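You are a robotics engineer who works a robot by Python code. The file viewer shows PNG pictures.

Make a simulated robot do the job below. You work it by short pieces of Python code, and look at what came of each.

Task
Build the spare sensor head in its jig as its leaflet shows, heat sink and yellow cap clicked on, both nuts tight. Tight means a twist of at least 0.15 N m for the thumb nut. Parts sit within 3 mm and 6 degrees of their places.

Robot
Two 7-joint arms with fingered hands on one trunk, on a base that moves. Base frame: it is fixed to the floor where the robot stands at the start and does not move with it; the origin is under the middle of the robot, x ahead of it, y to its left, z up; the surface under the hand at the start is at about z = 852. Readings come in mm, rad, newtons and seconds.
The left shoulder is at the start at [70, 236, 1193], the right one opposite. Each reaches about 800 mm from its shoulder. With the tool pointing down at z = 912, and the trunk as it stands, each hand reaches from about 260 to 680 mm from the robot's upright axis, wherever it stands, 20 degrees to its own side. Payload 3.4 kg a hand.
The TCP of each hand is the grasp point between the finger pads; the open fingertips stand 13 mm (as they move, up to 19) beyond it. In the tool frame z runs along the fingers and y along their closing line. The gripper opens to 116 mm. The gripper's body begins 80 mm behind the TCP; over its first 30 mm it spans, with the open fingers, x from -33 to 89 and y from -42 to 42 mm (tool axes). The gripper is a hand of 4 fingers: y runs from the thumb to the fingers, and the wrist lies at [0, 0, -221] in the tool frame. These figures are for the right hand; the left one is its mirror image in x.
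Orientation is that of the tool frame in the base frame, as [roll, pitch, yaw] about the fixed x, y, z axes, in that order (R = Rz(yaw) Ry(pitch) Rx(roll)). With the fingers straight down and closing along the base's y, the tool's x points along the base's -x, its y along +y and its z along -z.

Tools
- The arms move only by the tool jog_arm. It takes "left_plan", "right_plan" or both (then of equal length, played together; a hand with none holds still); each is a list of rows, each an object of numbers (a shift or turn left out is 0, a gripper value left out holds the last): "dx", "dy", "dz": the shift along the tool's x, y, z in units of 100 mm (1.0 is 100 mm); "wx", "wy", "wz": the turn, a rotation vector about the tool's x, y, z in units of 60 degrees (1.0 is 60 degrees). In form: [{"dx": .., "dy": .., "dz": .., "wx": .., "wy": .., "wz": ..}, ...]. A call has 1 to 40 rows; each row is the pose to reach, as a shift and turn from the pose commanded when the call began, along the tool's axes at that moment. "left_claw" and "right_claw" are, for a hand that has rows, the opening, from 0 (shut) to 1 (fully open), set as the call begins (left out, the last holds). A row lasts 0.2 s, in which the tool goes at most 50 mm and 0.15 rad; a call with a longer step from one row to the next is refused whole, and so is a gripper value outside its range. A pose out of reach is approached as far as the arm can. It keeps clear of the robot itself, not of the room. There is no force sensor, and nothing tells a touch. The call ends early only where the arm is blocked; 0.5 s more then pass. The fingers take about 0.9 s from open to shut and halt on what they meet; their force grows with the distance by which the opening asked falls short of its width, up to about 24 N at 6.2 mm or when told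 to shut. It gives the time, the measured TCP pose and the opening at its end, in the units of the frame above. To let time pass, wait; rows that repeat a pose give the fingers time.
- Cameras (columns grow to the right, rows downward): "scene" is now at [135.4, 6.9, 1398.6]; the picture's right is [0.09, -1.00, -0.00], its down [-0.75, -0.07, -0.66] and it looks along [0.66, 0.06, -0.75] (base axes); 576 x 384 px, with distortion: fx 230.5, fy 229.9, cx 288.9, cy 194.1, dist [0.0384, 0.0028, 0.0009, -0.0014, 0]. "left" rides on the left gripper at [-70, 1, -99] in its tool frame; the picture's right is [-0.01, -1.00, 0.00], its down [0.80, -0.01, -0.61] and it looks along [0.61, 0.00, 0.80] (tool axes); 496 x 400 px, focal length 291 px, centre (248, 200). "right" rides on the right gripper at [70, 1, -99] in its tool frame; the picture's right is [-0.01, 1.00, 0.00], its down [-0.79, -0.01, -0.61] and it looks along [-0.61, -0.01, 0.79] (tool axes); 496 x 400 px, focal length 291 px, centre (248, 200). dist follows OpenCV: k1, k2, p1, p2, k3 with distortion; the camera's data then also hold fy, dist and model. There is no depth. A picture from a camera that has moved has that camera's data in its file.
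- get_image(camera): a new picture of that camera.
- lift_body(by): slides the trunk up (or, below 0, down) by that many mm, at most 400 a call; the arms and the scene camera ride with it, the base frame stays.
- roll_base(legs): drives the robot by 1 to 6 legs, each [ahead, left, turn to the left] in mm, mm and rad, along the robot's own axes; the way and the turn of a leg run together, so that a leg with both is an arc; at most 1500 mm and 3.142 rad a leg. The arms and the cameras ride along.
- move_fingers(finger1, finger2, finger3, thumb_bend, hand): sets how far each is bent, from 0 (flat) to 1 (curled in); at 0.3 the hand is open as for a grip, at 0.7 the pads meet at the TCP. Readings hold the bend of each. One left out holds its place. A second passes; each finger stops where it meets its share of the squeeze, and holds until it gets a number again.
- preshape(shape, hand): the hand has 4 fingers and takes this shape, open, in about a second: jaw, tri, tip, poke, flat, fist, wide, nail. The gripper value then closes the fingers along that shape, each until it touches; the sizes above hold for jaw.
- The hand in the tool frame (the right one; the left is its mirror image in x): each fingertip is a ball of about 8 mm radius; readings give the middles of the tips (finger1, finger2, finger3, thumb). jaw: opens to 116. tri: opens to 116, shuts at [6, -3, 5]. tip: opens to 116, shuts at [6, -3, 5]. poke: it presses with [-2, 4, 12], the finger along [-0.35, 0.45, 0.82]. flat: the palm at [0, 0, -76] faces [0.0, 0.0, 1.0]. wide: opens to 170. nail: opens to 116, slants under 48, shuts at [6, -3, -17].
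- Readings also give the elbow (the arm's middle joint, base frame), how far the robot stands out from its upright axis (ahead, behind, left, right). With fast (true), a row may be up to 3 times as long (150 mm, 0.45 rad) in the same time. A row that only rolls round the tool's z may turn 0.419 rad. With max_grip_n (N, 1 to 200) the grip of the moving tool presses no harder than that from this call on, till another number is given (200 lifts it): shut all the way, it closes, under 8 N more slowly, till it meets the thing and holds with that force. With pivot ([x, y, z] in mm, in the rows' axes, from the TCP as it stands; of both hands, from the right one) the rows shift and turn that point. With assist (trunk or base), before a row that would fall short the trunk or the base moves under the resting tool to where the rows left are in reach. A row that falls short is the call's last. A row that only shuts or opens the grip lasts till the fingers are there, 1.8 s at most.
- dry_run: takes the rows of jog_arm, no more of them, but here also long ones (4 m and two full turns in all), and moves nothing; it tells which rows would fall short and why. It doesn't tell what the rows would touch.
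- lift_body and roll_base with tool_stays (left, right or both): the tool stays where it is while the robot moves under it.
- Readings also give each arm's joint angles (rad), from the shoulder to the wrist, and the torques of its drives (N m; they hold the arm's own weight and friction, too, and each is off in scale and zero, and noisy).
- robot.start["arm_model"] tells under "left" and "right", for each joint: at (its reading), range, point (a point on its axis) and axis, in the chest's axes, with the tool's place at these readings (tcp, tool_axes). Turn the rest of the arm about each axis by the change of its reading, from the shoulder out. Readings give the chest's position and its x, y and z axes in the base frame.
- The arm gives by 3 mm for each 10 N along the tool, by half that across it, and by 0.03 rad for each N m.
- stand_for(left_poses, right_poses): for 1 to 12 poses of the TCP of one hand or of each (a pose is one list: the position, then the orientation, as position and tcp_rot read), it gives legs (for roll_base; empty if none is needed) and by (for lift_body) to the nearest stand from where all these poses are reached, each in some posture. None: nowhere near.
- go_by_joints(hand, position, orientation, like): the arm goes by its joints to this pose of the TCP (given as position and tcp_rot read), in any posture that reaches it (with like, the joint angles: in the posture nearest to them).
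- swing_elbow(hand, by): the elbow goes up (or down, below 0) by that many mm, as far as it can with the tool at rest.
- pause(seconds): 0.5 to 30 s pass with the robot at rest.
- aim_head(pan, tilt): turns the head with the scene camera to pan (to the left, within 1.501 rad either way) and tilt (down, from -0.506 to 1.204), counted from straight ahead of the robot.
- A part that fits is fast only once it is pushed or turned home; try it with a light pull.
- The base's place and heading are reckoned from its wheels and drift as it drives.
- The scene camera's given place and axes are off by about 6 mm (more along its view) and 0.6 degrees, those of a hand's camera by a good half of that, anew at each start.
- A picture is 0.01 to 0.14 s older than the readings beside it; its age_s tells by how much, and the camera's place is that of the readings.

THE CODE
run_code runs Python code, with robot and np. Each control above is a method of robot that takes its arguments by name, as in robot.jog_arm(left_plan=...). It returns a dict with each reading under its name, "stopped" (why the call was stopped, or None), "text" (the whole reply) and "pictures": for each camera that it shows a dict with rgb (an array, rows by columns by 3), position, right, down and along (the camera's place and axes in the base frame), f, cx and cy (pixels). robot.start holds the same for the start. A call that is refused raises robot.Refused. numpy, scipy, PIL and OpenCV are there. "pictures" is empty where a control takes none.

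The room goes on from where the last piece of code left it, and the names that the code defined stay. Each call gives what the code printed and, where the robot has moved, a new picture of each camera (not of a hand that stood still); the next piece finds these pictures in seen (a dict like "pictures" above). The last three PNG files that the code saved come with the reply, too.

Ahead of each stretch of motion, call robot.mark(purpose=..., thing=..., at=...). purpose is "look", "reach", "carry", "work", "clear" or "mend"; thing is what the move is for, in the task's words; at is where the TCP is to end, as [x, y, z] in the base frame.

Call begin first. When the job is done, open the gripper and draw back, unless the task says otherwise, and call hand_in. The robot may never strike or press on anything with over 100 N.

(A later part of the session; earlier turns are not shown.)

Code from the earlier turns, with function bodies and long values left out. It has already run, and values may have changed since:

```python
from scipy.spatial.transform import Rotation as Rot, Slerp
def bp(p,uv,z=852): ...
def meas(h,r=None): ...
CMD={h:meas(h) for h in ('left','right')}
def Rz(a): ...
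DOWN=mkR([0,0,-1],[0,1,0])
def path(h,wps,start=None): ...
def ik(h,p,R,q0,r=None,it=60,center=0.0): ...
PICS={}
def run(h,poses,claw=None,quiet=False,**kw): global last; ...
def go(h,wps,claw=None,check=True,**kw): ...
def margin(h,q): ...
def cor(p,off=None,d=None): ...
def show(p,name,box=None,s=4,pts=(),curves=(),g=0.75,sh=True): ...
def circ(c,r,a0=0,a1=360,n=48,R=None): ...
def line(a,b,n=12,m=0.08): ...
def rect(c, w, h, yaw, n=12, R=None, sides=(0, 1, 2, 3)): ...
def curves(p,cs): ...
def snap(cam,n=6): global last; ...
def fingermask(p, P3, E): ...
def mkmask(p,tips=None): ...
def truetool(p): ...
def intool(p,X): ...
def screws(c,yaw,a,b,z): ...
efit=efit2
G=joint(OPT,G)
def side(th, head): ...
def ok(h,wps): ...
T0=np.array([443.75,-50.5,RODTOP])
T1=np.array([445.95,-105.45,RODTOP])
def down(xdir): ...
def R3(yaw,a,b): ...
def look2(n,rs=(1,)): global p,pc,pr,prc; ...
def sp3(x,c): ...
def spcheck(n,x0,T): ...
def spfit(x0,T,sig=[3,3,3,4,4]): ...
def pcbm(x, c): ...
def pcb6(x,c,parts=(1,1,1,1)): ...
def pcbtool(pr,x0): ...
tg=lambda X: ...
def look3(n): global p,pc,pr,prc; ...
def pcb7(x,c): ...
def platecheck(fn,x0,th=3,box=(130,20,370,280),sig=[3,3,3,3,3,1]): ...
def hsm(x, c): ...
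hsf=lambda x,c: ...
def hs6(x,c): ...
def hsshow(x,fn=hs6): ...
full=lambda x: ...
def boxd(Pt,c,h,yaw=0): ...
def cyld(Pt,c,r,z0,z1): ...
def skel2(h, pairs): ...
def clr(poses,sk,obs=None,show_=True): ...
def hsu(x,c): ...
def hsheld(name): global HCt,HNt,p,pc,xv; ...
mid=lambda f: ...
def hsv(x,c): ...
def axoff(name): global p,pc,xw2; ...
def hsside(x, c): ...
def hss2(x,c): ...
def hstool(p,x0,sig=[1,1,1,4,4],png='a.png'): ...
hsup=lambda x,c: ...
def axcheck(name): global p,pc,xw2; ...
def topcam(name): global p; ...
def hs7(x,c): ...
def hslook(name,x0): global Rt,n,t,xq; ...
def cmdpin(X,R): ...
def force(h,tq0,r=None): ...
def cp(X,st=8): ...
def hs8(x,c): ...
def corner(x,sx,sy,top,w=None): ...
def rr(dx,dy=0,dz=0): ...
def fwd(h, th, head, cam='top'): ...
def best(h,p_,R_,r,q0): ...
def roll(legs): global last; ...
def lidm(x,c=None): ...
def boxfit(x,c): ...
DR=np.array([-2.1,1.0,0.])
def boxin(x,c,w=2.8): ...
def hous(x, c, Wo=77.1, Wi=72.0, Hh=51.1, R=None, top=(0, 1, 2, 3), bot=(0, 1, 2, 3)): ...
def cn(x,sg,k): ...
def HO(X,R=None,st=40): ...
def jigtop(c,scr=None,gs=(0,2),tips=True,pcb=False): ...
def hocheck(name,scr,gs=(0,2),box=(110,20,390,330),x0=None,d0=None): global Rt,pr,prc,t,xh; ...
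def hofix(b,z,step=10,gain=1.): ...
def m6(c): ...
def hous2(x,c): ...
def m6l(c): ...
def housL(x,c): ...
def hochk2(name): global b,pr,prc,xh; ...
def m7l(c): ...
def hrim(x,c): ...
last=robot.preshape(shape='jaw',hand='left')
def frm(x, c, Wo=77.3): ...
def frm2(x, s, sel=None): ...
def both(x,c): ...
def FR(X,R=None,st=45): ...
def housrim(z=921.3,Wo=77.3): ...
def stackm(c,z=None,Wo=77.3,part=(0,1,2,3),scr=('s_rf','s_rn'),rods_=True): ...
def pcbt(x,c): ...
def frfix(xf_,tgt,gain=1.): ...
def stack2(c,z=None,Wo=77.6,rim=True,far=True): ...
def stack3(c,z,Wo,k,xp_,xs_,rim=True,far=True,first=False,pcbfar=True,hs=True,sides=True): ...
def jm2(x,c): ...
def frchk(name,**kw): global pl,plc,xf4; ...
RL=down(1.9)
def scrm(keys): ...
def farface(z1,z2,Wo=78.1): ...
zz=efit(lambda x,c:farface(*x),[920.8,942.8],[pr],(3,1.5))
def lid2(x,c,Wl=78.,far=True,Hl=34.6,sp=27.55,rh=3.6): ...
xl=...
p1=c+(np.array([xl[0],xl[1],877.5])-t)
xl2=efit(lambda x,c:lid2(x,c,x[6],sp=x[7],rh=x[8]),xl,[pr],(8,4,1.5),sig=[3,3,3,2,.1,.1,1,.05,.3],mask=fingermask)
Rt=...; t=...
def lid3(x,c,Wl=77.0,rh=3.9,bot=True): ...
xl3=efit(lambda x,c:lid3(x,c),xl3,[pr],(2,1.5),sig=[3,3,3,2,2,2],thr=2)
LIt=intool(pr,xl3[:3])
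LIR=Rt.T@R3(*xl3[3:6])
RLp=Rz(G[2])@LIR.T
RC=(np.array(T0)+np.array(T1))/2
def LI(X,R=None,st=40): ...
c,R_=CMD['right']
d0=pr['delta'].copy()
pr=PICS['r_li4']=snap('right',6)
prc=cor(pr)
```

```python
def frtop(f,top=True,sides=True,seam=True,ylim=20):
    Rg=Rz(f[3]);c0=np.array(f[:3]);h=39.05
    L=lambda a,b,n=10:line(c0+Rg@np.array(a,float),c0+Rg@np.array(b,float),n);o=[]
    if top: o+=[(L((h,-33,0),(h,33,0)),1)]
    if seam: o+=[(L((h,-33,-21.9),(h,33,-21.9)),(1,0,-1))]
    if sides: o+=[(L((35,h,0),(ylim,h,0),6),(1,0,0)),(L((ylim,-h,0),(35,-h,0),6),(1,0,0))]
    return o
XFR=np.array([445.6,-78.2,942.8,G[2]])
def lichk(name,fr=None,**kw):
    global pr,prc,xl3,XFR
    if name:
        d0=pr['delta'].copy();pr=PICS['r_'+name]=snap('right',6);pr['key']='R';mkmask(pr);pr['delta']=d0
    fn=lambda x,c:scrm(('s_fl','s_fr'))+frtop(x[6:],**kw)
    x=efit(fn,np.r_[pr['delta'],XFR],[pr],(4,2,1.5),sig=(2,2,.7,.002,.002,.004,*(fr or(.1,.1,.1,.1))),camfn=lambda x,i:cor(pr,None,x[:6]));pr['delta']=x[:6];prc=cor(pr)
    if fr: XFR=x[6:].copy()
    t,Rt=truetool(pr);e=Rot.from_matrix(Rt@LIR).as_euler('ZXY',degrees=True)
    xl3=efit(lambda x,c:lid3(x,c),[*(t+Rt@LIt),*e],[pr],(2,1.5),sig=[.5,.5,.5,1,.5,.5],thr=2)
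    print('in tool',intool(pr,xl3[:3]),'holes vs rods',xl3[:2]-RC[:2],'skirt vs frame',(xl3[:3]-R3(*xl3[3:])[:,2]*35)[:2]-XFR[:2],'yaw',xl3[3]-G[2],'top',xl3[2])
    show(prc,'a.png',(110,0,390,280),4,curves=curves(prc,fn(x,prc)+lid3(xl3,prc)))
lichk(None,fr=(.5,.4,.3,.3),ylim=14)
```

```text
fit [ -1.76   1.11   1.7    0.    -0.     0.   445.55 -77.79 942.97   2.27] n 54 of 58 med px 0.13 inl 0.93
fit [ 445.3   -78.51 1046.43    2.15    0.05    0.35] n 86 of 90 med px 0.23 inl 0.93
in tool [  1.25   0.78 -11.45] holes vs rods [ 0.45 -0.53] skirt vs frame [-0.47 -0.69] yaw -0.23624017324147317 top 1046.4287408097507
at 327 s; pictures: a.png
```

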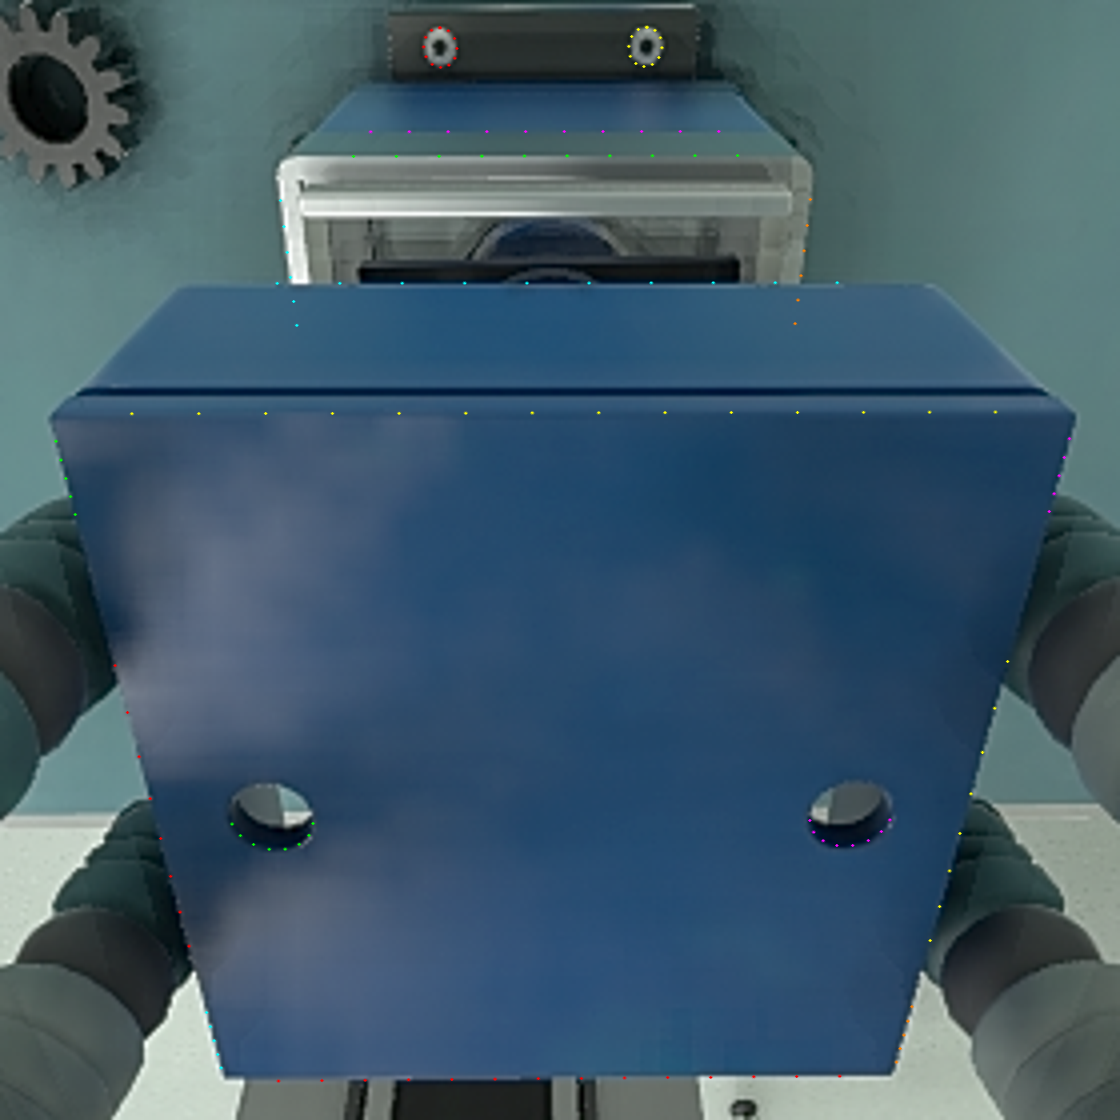

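```python
def lifix(tgt,gain=1.,rg=1.):
    dR=Rot.from_rotvec(Rot.from_matrix(Rz(G[2])@R3(*xl3[3:6]).T).as_rotvec()*rg).as_matrix();c,R_=CMD['right'];cur=xl3[:3];new=np.r_[cur[:2]+gain*(np.array(tgt[:2])-cur[:2]),tgt[2]]
    return (new-DR)+dR@(c-(cur-DR)),dR@R_
p1,R1_=lifix([445.0,-77.95,1003.5],rg=.7)
go('right',[(p1+[0,0,8],R1_,12,.03),(p1,R1_,4)])
lichk('li5',ylim=26)
```

```text
t=328.1 right pos [446.  -76.7 991.2] d_cmd [1.97 1.17 1.62] rot err(deg) [-0.36  0.01 -0.14] w=70.1 stopped=None
fit [ -2.9    1.13   2.78   0.    -0.     0.   445.54 -77.78 942.96   2.27] n 41 of 58 med px 0.23 inl 0.8
fit [ 444.72  -77.2  1002.83    2.78   -0.25   -0.09] n 84 of 90 med px 0.16 inl 0.87
in tool [  1.06   0.72 -11.39] holes vs rods [-0.13  0.77] skirt vs frame [-0.76  0.44] yaw 0.39865180208446827 top 1002.8315858964451
at 328 s; pictures: scene, right, a.png
```

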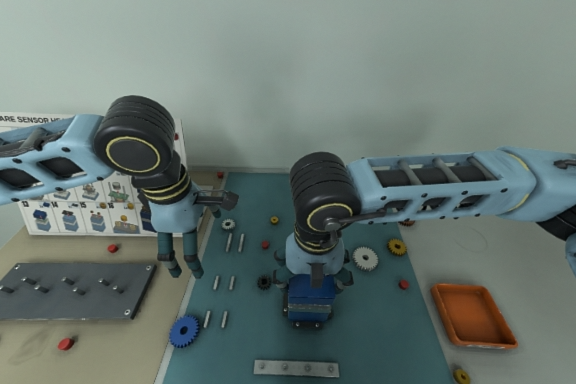

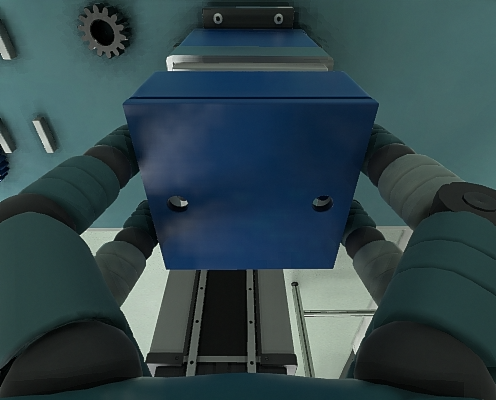

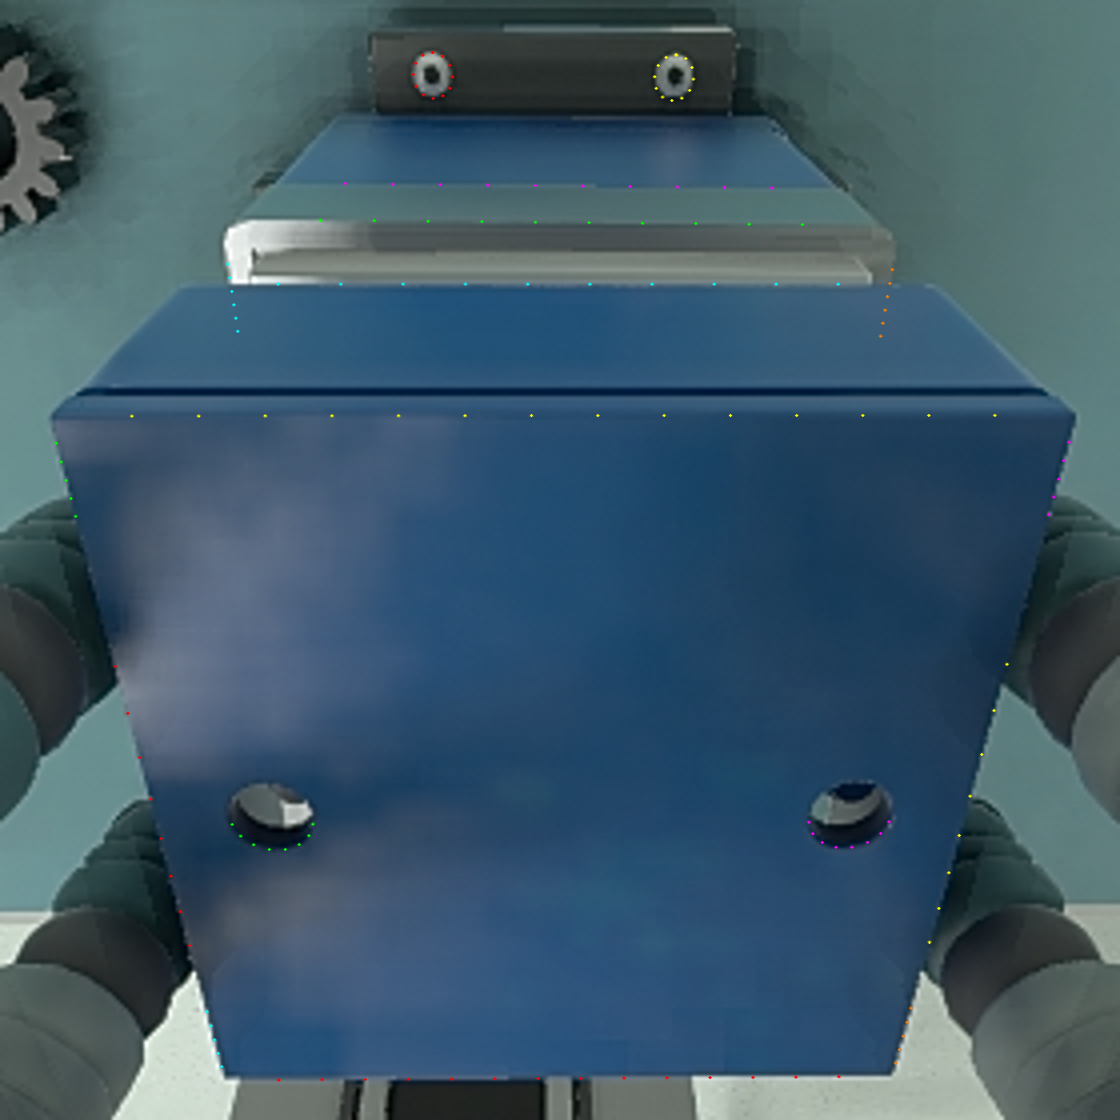

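```python
tq0=np.array(last['right_joint torques'])
p1,R1_=lifix([445.1,-77.85,1001.3],rg=.6)
go('right',[(p1,R1_,3,.03),(p1+[0,0,-8],R1_,2.5),(p1+[0.1,0,-15],R1_,3.5)])
force('right',tq0)
lichk('li6',sides=False)
```

```text
t=330.2 right pos [445.3 -78.6 973. ] d_cmd [ 0.81 -0.13 -0.05] rot err(deg) [-0.    0.04 -0.3 ] w=70.1 stopped=None
force by the hand [-0.2 -0.2  0. ] res [ 0.13  0.   -0.08  0.22 -0.05 -0.02 -0.04]
fit [ -2.01   0.28   2.7    0.    -0.     0.   445.49 -77.8  942.98   2.27] n 36 of 46 med px 0.09 inl 0.72
fit [445.09 -78.85 986.84   2.     0.65   0.51] n 75 of 90 med px 0.18 inl 0.85
in tool [  1.23   1.04 -11.09] holes vs rods [ 0.24 -0.88] skirt vs frame [-0.79 -0.67] yaw -0.3782311755581791 top 986.8445066232216
at 330 s; pictures: scene, right, a.png
```

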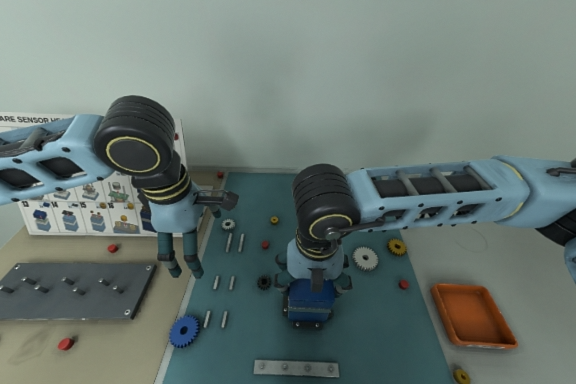

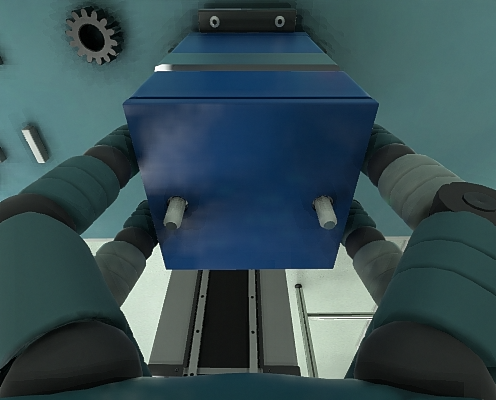

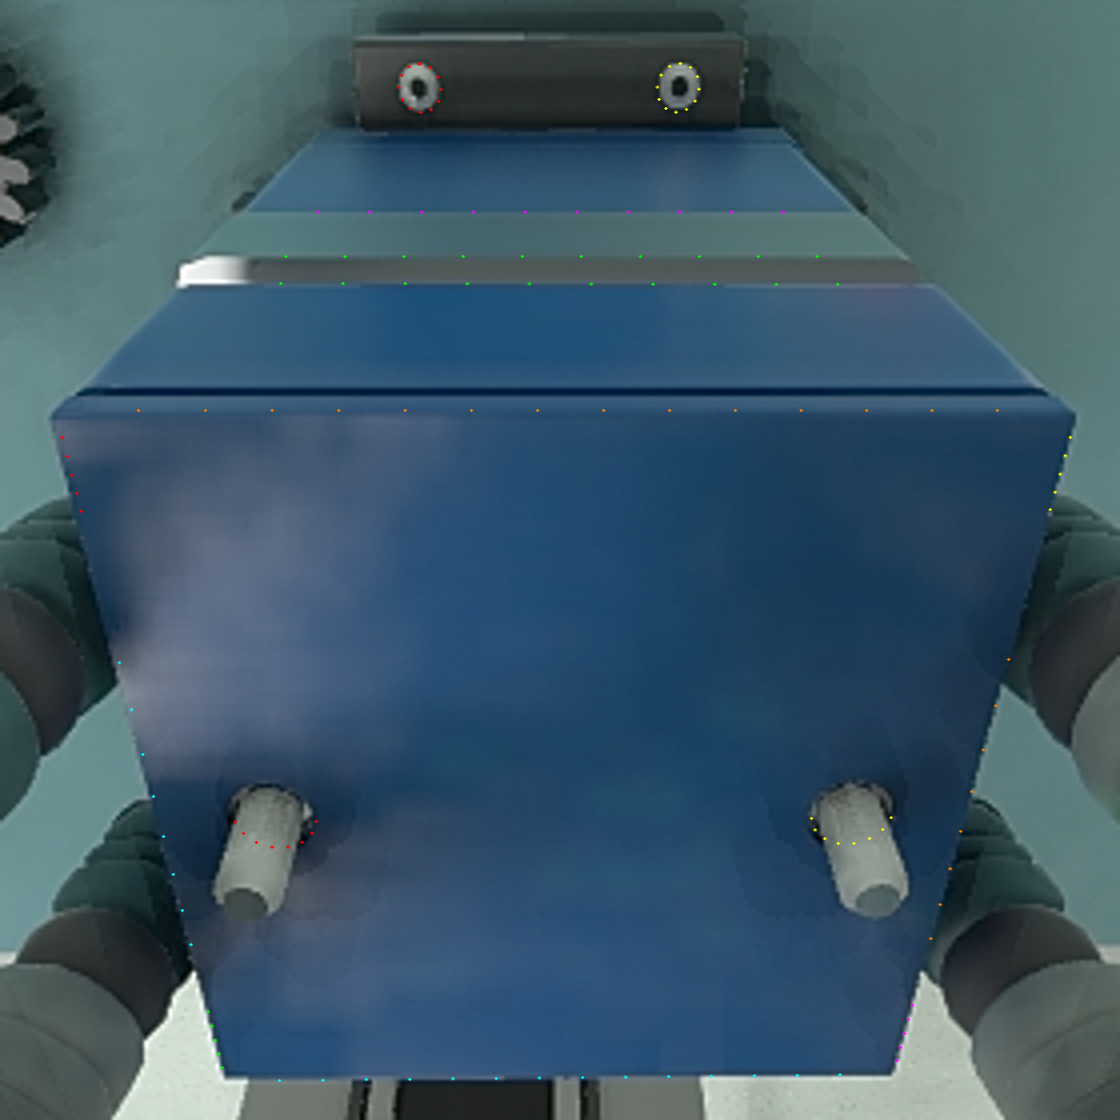

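```python
t,Rt=truetool(pr);Xl=t+Rt@LIt;Rl=Rt@LIR;sk=Xl-Rl[:,2]*35.8;print(Xl,sk,sk[:2]-XFR[:2],Rot.from_matrix(Rl).as_euler('ZXY',degrees=True))
e_=np.clip(sk[:2]-XFR[:2],-.7,.7)
c,R_=CMD['right'];tq0=np.array(last['right_joint torques']);d_=np.r_[-e_*.8,0]
go('right',[(c+d_+[0,0,-1],R_,2.5),(c+d_+[0,0,-9.5],R_,2.5)])
force('right',tq0)
d0=pr['delta'].copy();pr=PICS['r_li7']=snap('right',6);pr['key']='R';mkmask(pr);pr['delta']=d0
fn=lambda x,c:scrm(('s_fl','s_fr'))+frtop(XFR,top=False,sides=False)
pr['delta']=efit(fn,d0,[pr],(4,2,1.5),sig=(2,2,.7,.002,.002,.004),camfn=lambda x,i:cor(pr,None,x));prc=cor(pr)
t,Rt=truetool(pr);print('lid top',t+Rt@LIt,Rot.from_matrix(Rt@LIR).as_euler('ZXY',degrees=True))
show(prc,'a.png',(110,0,390,280),4,curves=curves(prc,frtop(XFR,sides=False)))
qs=snap('scene',8);show(qs,'b.png',(270,260,350,340),10)
```

```text
[444.92 -78.52 987.23] [444.93 -78.42 951.43] [-0.62 -0.63] [ 2.22  0.16 -0.01]
t=331.5 right pos [446.6 -77.  966.3] d_cmd [1.61 0.97 2.75] rot err(deg) [-0.    0.04 -0.3 ] w=70.1 stopped=None
force by the hand [ 0.3  0.8 -0.5] res [ 0.08 -0.54 -0.06 -0.3   0.01  0.14  0.08]
fit [-1.08  0.31  2.98  0.   -0.    0.  ] n 36 of 36 med px 0.21 inl 0.78
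lid top [445.62 -78.04 978.63] [2.27 0.24 0.  ]
at 331 s; pictures: scene, right, a.png, b.png
```

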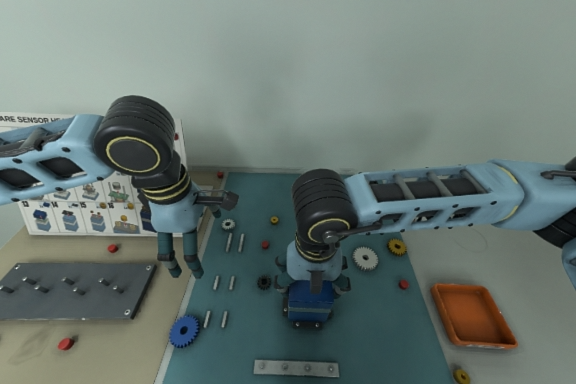

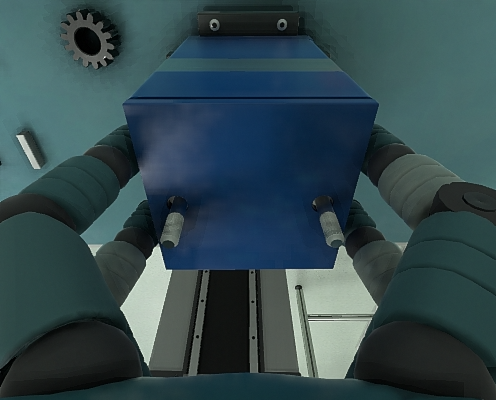

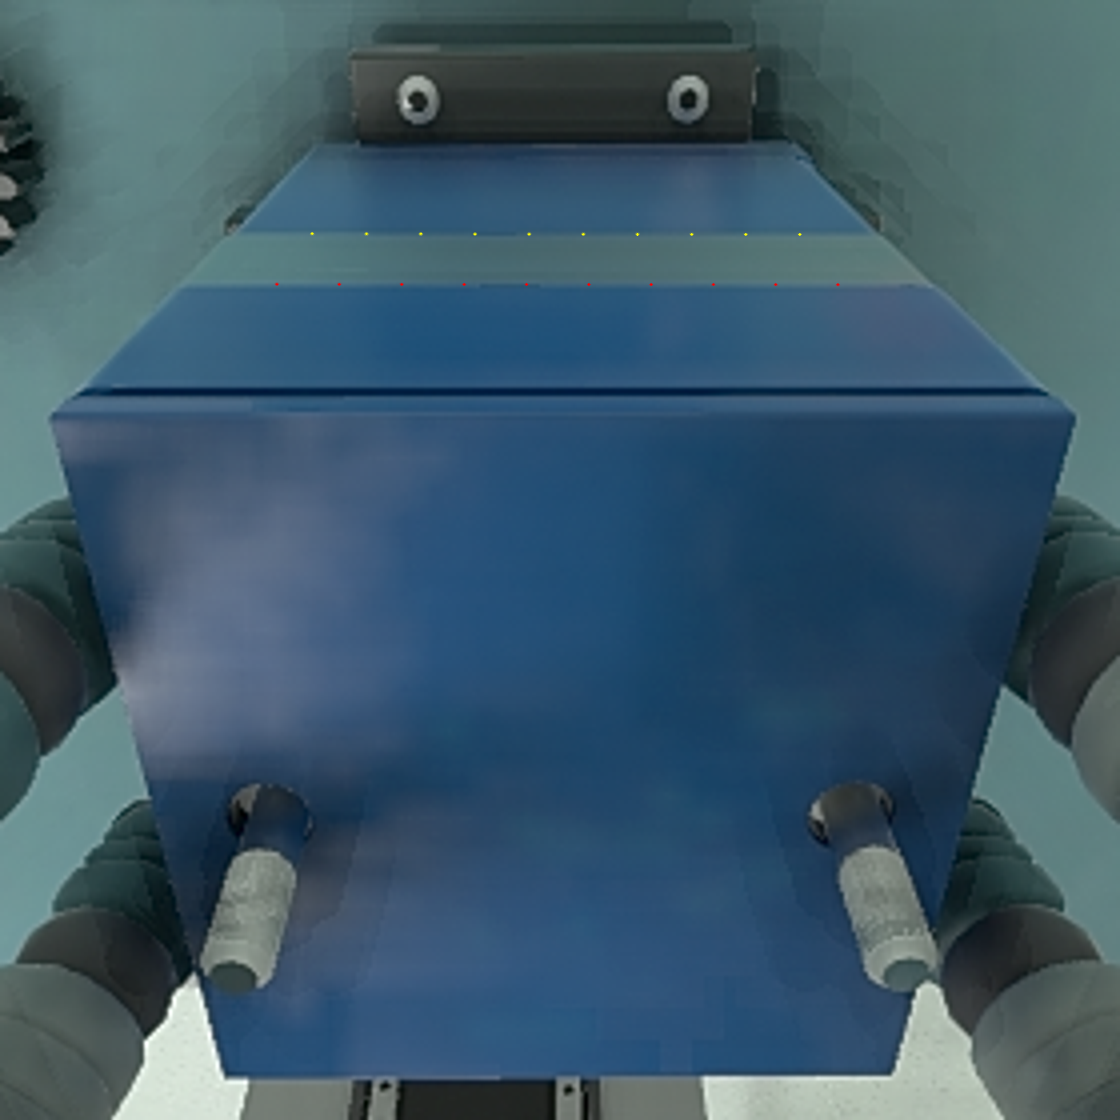

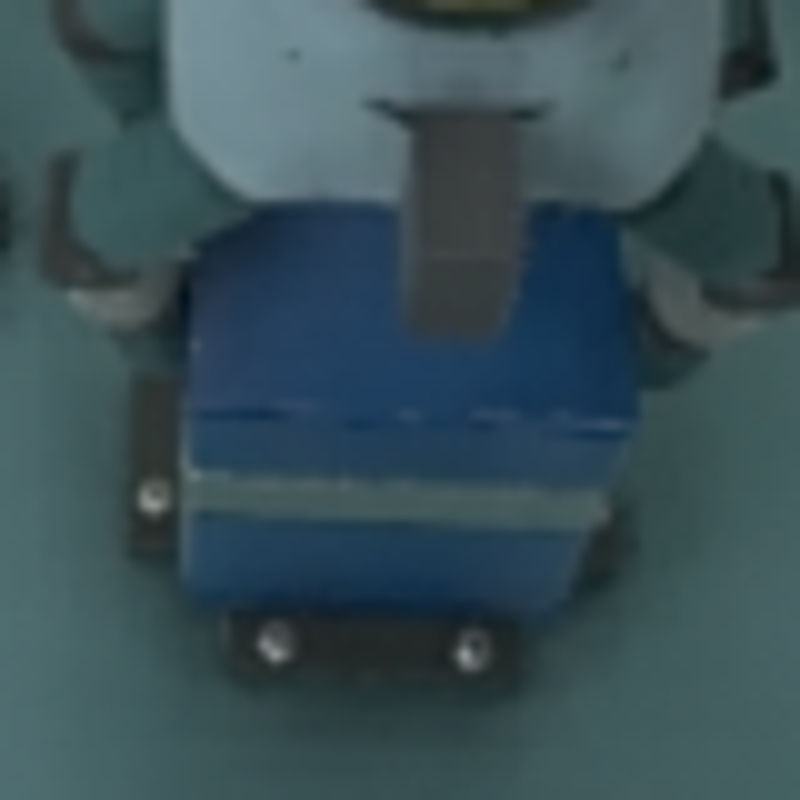

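```python
q0=np.array(last['right_joint angles']);print(q0,last['chest position'],last['robot x, y, heading'])
for dx in(50,65,80):
  r_=rr(dx);q=q0
  for az,X in[(-60,[560,-150,1030]),(-120,[680,-220,1000]),(-169,[800,-264,950]),(-169,[824,-264,863])]:
    q,ep,ea=ik('right',np.array(X,float),down(az),q,r_,it=80,center=.05)
  print(dx,q.round(2),round(ep,1),round(margin('right',q),2))
# stands for the rest
for dx,dy in[(65,0),(0,0),(-30,0),(-55,0),(-55,60)]:
  r_=rr(dx,dy);print('stand',dx,dy)
  print('  plate',best('right',np.array([447,-79,990.]),down(2.3),r_,q0),best('right',np.array([447,-79,990.]),down(-177.7),r_,q0+[0,0,0,0,0,0,2.5]))
  print('  nutR',best('right',np.array([344.6+19,-356,865.]),down(0),r_,q0),best('right',np.array([344.6,-356-19,865.]),down(-90),r_,q0))
  ql=np.array(last['left_joint angles'])
  print('  nutL',best('left',np.array([653,17-19,865.]),side(0,-90),r_,ql),' cap',best('left',np.array([702,154-19,865.]),side(0,-90),r_,ql))
qs=snap('scene',12);qs['delta']=np.r_[DR,0,0,0];PICS['s11']=qs
show(PICS['s10'],'a.png',(340,160,400,205),14)
show(PICS['l_fr0'],'b.png',(0,35,70,95),12)
```

```text
[ 1.55  0.41 -1.57  2.18 -1.59  1.58  0.14] [146.4, -60.6, 1192.1] [142.8, -63.0, -0.006]
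50 [ 1.4   0.23 -1.65  0.54 -1.55  1.37  1.7 ] 0.0 0.5
65 [ 1.41  0.34 -1.67  0.77 -1.56  1.36  1.81] 0.0 0.65
80 [ 1.42  0.43 -1.68  0.93 -1.58  1.35  1.89] 0.0 0.65
stand 65 0
  plate ([1.85, 0.36, -1.67, 2.35, -1.39, 1.39, 0.35], np.float64(0.0), np.float64(0.16)) ([2.86, -0.06, -2.2, 2.35, -0.35, 0.59, 2.75], np.float64(0.0), np.float64(0.11))
  nutR ([0.67, 2.55, -1.57, 2.49, -2.11, 0.81, -0.85], np.float64(427.5), np.float64(0.02)) ([0.56, 2.55, -1.57, 2.49, -2.15, 0.68, 0.7], np.float64(374.8), np.float64(0.02))
  nutL ([1.35, 0.46, -1.63, 1.68, 1.35, -1.44, 1.24], np.float64(0.0), np.float64(0.57))  cap ([1.3, 0.77, -1.54, 1.63, 1.37, -1.43, 0.87], np.float64(0.0), np.float64(0.58))
stand 0 0
  plate ([1.82, 0.41, -1.7, 2.18, -1.4, 1.41, 0.12], np.float64(0.0), np.float64(0.34)) ([2.71, -0.04, -2.34, 2.18, -0.45, 0.68, 2.66], np.float64(0.0), np.float64(0.23))
  nutR ([0.98, 1.84, -1.6, 2.49, -2.06, 1.18, -0.63], np.float64(139.3), np.float64(0.02)) ([0.95, 2.01, -1.62, 2.49, -2.06, 1.1, 0.83], np.float64(168.7), np.float64(0.02))
  nutL ([1.35, 0.34, -1.59, 1.36, 1.38, -1.44, 1.03], np.float64(0.0), np.float64(0.57))  cap ([1.32, 0.58, -1.51, 1.25, 1.4, -1.43, 0.68], np.float64(0.0), np.float64(0.57))
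stand -30 0
  plate ([1.81, 0.42, -1.71, 2.08, -1.4, 1.42, 0.03], np.float64(0.0), np.float64(0.43)) ([2.61, -0.0, -2.36, 2.08, -0.55, 0.74, 2.67], np.float64(0.0), np.float64(0.21))
  nutR ([1.06, 1.71, -1.59, 2.49, -2.0, 1.24, -0.63], np.float64(62.3), np.float64(0.02)) ([0.99, 1.85, -1.58, 2.49, -2.0, 1.17, 0.86], np.float64(90.8), np.float64(0.02))
  nutL ([1.34, 0.26, -1.56, 1.17, 1.38, -1.44, 0.92], np.float64(0.0), np.float64(0.57))  cap ([1.33, 0.46, -1.49, 1.03, 1.4, -1.44, 0.57], np.float64(0.0), np.float64(0.57))
stand -55 0
  plate ([1.8, 0.41, -1.72, 2.0, -1.4, 1.43, -0.05], np.float64(0.0), np.float64(0.52)) ([2.52, 0.05, -2.35, 2.0, -0.65, 0.82, 2.68], np.float64(0.0), np.float64(0.22))
  nutR ([1.11, 1.62, -1.58, 2.49, -1.95, 1.27, -0.64], np.float64(4.1), np.float64(0.02)) ([1.05, 1.75, -1.56, 2.49, -1.95, 1.21, 0.86], np.float64(32.1), np.float64(0.02))
  nutL ([1.34, 0.18, -1.53, 0.98, 1.38, -1.44, 0.81], np.float64(0.0), np.float64(0.56))  cap ([1.33, 0.34, -1.46, 0.79, 1.39, -1.44, 0.45], np.float64(0.0), np.float64(0.57))
stand -55 60
  plate ([1.8, 0.64, -1.73, 2.14, -1.43, 1.46, -0.14], np.float64(0.0), np.float64(0.38)) ([2.45, 0.34, -2.35, 2.14, -0.93, 0.91, 2.76], np.float64(0.0), np.float64(0.22))
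  nutR ([1.09, 1.79, -1.57, 2.42, -1.86, 1.19, -0.89], np.float64(0.0), np.float64(0.1)) ([1.06, 1.9, -1.57, 2.44, -1.85, 1.13, 0.6], np.float64(0.0), np.float64(0.08))
  nutL ([1.34, -0.05, -1.51, 0.74, 1.36, -1.44, 0.8], np.float64(0.0), np.float64(0.35))  cap ([1.34, 0.18, -1.46, 0.69, 1.37, -1.44, 0.51], np.float64(0.0), np.float64(0.57))
at 331 s; pictures: a.png, b.png
```

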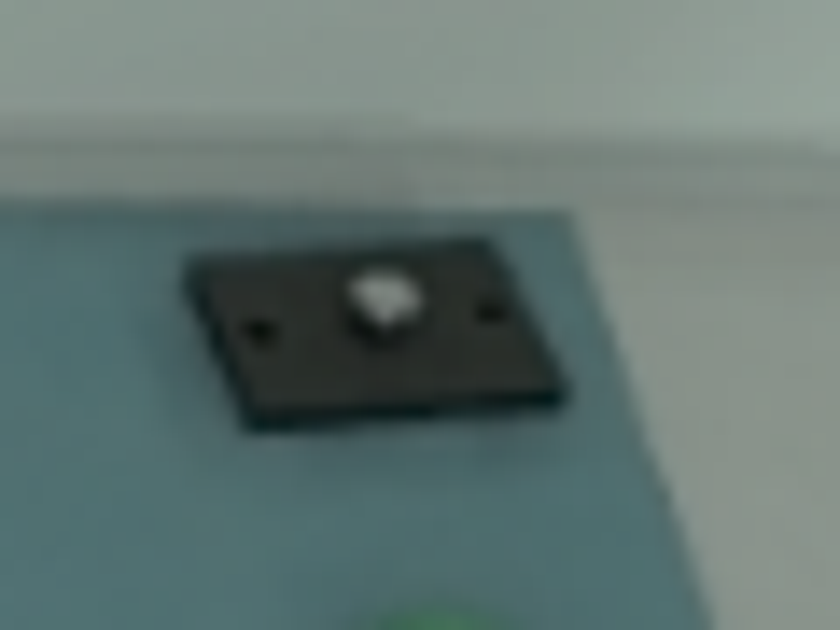

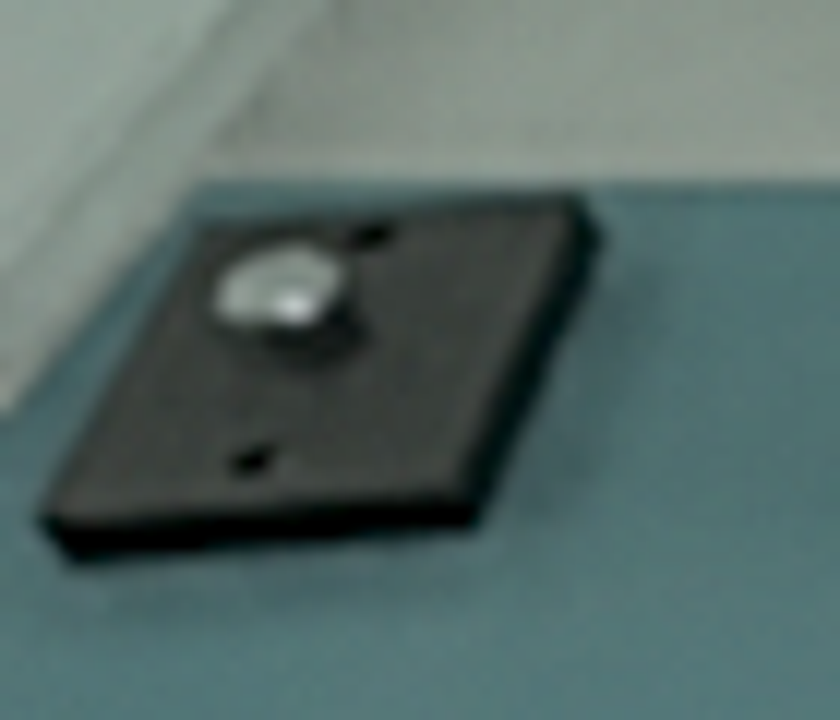

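```python
c,R_=CMD['right']
robot.mark(purpose='clear',thing='blue lid',at=[450,-80,1025])
ps=[(c,R_)]*2+path('right',[(c+[0,0,25],R_,25),(c+[3,0,62],R_,37)])
run('right',ps,claw=0.85)
pr=PICS['r_li8']=snap('right',6)
robot.mark(purpose='reach',thing='black plate',at=[824,-264,866])
wr=[(np.array([540,-140,1030.]),down(-55),45,.145),(np.array([650,-215,1005.]),down(-115),45,.145),(np.array([735,-262,960.]),down(-169),45,.145)]
print(ok('right',wr),len(path('right',wr)))
go('right',wr)
print(last['right_joint angles'],last['right_elbow'])
b0={h:meas(h,last) for h in('left','right')};C0={h:CMD[h] for h in CMD};ch0=np.array(last['chest position'])
r=roll([[60,0,0]])
print({h:meas(h,last)[0]-b0[h][0] for h in b0},np.array(last['chest position'])-ch0)
pr=PICS['r_bp1']=snap('right',8);pr['key']='R';mkmask(pr);pr['delta']=np.r_[DR+[0,0,2.5],0,0,0];prc=cor(pr)
show(prc,'a.png',None,2);show(PICS['r_li8'],'b.png',(130,0,370,240),4)
```

```text
t=333.9 right pos [ 450.6  -79.4 1027.4] d_cmd [ 2.61 -1.43  1.85] rot err(deg) [-0.    0.04 -0.3 ] w=98.9 stopped=None
OK 22
t=338.9 right pos [ 737.  -264.5  962. ] d_cmd [ 2.  -2.5  2. ] rot err(deg) [-0.12  0.15 -0.02] w=98.9 stopped=None
[1.562, 0.517, -1.58, 1.098, -1.573, 1.557, 1.962] [464.0, -409.5, 1189.9]
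base [142.8  -63.    -0.01] -> [200.9 -63.2  -0. ] None [203.1, -59.8, 1191.9]
t=340.6 left pos [ 545.8  130.7 1023.1] d_cmd [-1.33 -0.83  3.1 ] rot err(deg) [-0.29 -0.35 -0.23] w=105.3 stopped=None
t=340.6 right pos [ 795.2 -264.4  963.7] d_cmd [ 1.11 -5.16  3.7 ] rot err(deg) [-0.1   0.04 -0.31] w=98.9 stopped=None
{'left': array([57.9, -0.4,  1.2]), 'right': array([58.2,  0.1,  1.7])} [57.7  0.4  1.9]
at 341 s; pictures: scene, right, left, a.png, b.png
```

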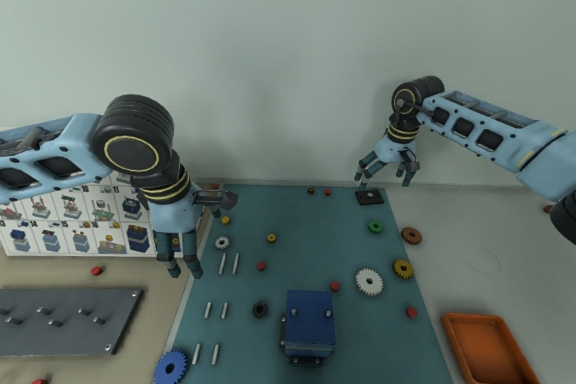

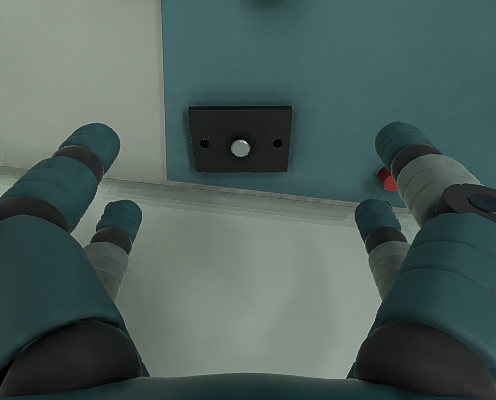

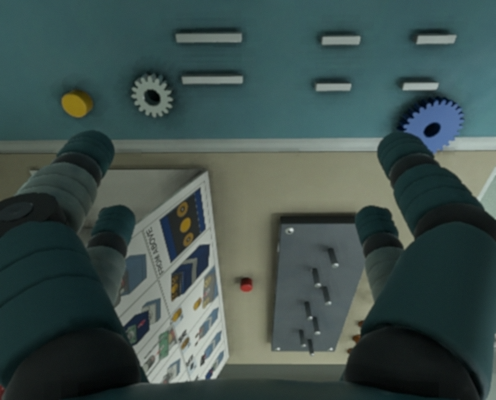

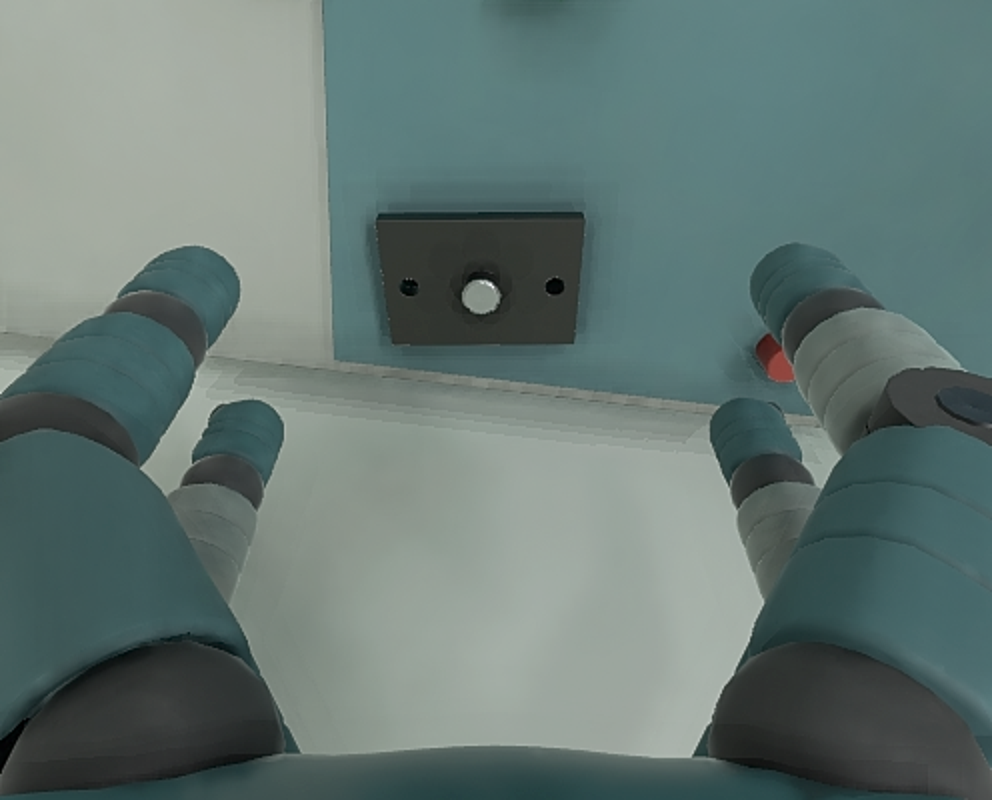

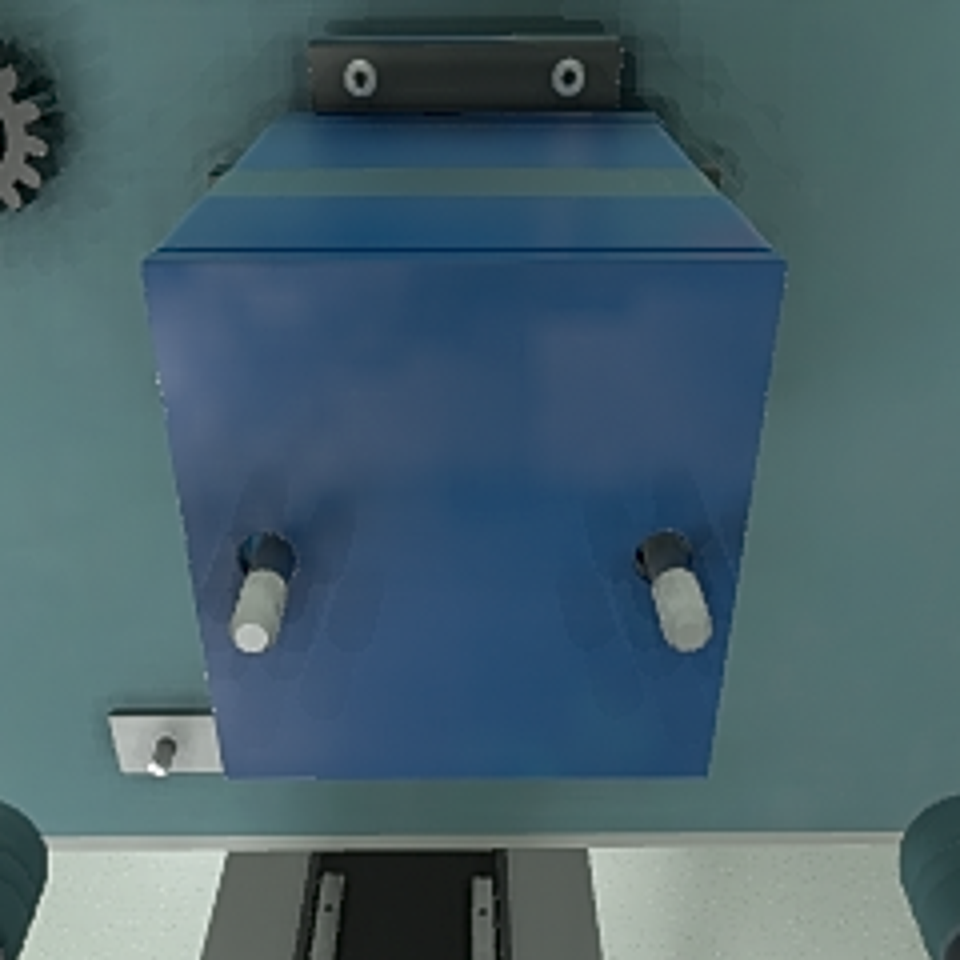

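```python
for h in CMD: CMD[h]=(C0[h][0]+[58,0,0.5],C0[h][1])
def bpm(x,c,s=None,bot=True,holes=True,stud=True,ends=True):
    # x: top centre, yaw, a, b ; s: Lx, Ly, th, rh, studR, studH
    s=BS if s is None else s
    R_=R3(x[3],x[4],x[5]);c0=np.array(x[:3]);n=R_[:,2];rs=rect(c0,s[0],s[1],0,14,R_);rb=rect(c0-n*s[2],s[0],s[1],0,14,R_);o=[]
    for i in range(4):
        nrm=R_@(Rz(90*i)@[1.,0,0]);facing=(c['position']-c0-nrm*s[i%2]/2)@nrm>0
        if i%2 and not ends: continue
        if facing:
            o.append((rs[i],1))
            if bot:o.append((rb[i],-1))
        else: o.append((rs[i],(0,-1,-1)))
    if holes: o+=[(circ(c0+R_@[0,s_*27.55,0],s[3],0,360,12,R_),-1) for s_ in(1,-1)]
    if stud: o+=[(circ(c0+n*s[5],s[4],0,360,16,R_),1)]
    return o
X0=bp(prc,(240.5,143.5),858.5);print(X0,bp(prc,(204.3,143.7),858.5),bp(prc,(277.5,143.3),858.5))
BS=np.array([52,75,6,3.7,7,9.])
xb=efit(lambda x,c:bpm(x[:6],c,x[6:]),np.r_[X0,11,0,0,BS],[pr],(4,2,1.5),sig=[3,3,3,3,.05,.05,3,3,2,.5,2,3],thr=1.5)
show(prc,'a.png',(175,90,305,190),8,curves=curves(prc,bpm(xb[:6],prc,xb[6:])),g=.55)
show(prc,'b.png',(110,160,400,250),4,g=1.2)
for uv in[(166,180),(290,193),(400,208),(166,184),(290,198),(166,190),(290,204),(290,215),(20,166),(60,170)]: print(uv,bp(prc,uv,852.6).round(1))
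```

```text
[ 824.94 -262.97  858.5 ] [ 830.27 -290.37  858.5 ] [ 819.5 -235.   858.5]
fit [ 822.73 -263.36  862.1    11.     -0.      0.     51.85   73.95    7.21    3.47    6.94    8.21] n 110 of 110 med px 0.09 inl 0.96
(166, 180) [ 874.  -320.2  852.6]
(290, 193) [ 867.6 -210.9  852.6]
(400, 208) [ 865.3 -105.9  852.6]
(166, 184) [ 878.3 -320.1  852.6]
(290, 198) [ 873.  -209.4  852.6]
(166, 190) [ 884.8 -320.   852.6]
(290, 204) [ 879.7 -207.5  852.6]
(290, 215) [ 892.5 -203.9  852.6]
(20, 166) [ 882.4 -440.6  852.6]
(60, 170) [ 880.4 -408.5  852.6]
at 341 s; pictures: a.png, b.png
```

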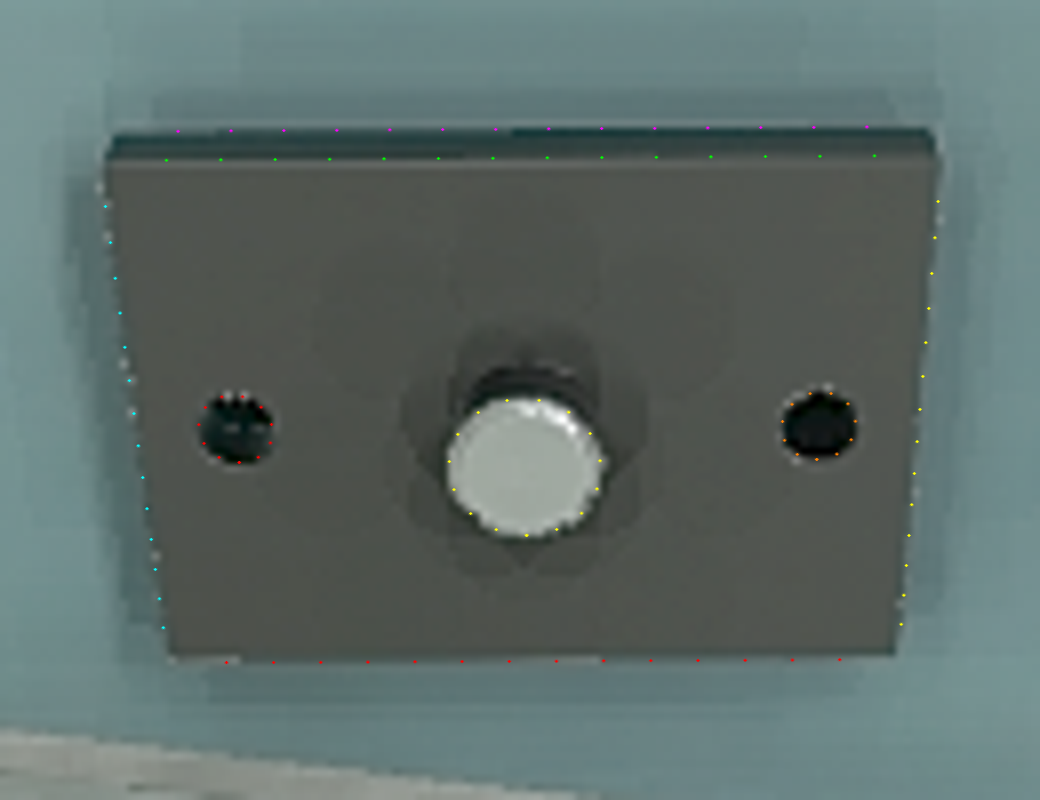

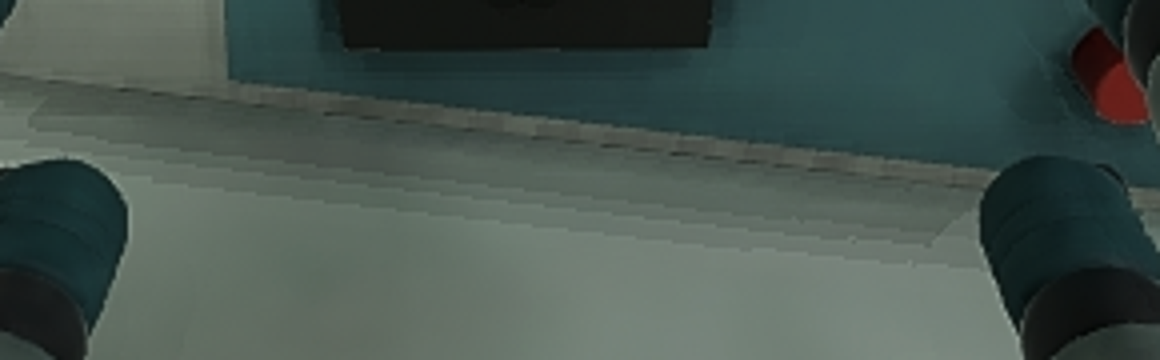

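```python
print(last['stands out'],last['robot x, y, heading'],last['right_position'],last['right_joint angles'])
print('ahead of TCP',last['stands out'][0]+last['robot x, y, heading'][0]-last['right_position'][0])
qs=PICS['s12']=snap('scene',12);qs['delta']=np.r_[DR,0,0,0];qsc=cor(qs)
show(qsc,'a.png',(340,60,470,220),7,g=.9)
# wall foot from the scene camera
for uv in[(385,188.5),(385,186),(385,183),(385,180)]: print(uv,bp(qsc,uv,852.6).round(1))
t,Rt=truetool(pr);print(t)
```

```text
[642.0, 263.0, 530.0, 410.0] [200.9, -63.2, -0.001] [795.2, -264.4, 963.7] [1.564, 0.518, -1.58, 1.101, -1.574, 1.555, 1.963]
ahead of TCP 47.69999999999993
(385, 188.5) [ 863.7 -321.1  852.6]
(385, 186) [ 875.  -323.3  852.6]
(385, 183) [ 888.8 -326.   852.6]
(385, 180) [ 902.9 -328.8  852.6]
[ 792.08 -263.    964.38]
at 341 s; pictures: a.png
```

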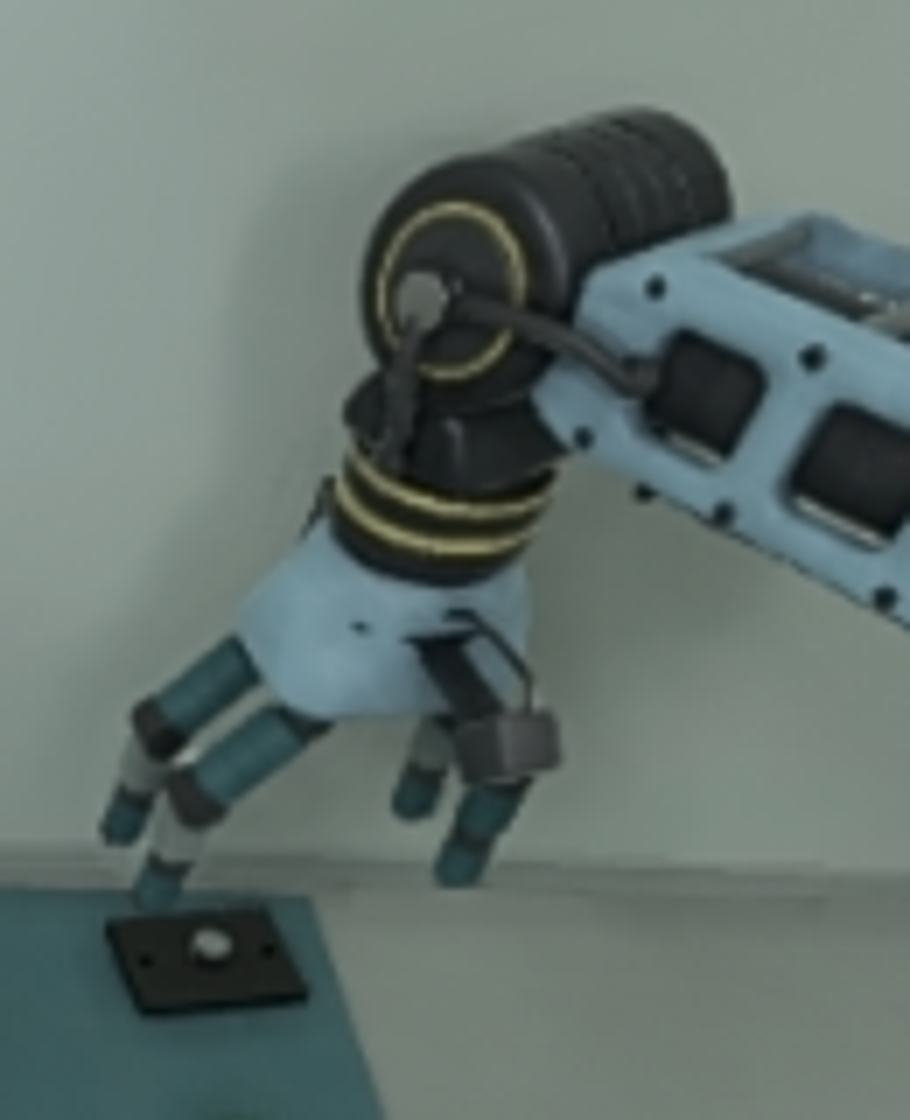

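```python
RB=down(11-180);dR=RB@Rt.T;c,R_=CMD['right']
tgt=np.array([823.7,-263.2,0])+Rz(11)@[-4,0,0]
p1=c+(np.r_[tgt[:2],882]-t);R1_=dR@R_
print(p1,Rot.from_matrix(dR).as_rotvec()*57.3,ok('right',[(p1+[-8,0,35],R1_,25),(p1,R1_,18),(p1-[0,0,18],R1_,18)]))
go('right',[(p1+[-8,0,35],R1_,25),(p1,R1_,15)],claw=0.78)
print(last['right_fingertips'],last['stands out'])
pr=PICS['r_bp2']=snap('right',8);pr['key']='R';mkmask(pr);pr['delta']=np.r_[DR+[0,0,2.5],0,0,0];prc=cor(pr)
xb2=efit(lambda x,c:bpm(x[:6],c,x[6:]),xb,[pr],(8,4,2,1.5),sig=[3,3,3,3,.05,.05,3,3,2,.5,2,3],thr=1.5,mask=fingermask)
print(intool(pr,xb2[:3]),truetool(pr)[0])
show(prc,'a.png',(100,60,400,290),4,curves=curves(prc,bpm(xb2[:6],prc,xb2[6:])),g=.55)
```

```text
[ 820.69 -262.96  878.12] [ 0.18  0.18 -0.04] OK
t=342.2 right pos [ 823.5 -265.7  880.2] d_cmd [ 2.81 -2.74  2.08] rot err(deg) [-0.3  -0.03  0.08] w=89.6 stopped=None
[[19.6, 52.1, 3.8], [-18.6, 53.5, 4.8], [-19.1, -53.1, 3.9], [18.9, -53.1, 4.2]] [669.0, 263.0, 530.0, 364.0]
fit [ 822.42 -263.59  862.14   11.07    0.      0.01   51.65   73.62    7.19    3.64    6.99    8.48] n 110 of 110 med px 0.13 inl 0.9
[-2.66  0.52 19.76] [ 819.9  -264.56  881.9 ]
at 342 s; pictures: scene, right, a.png
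```

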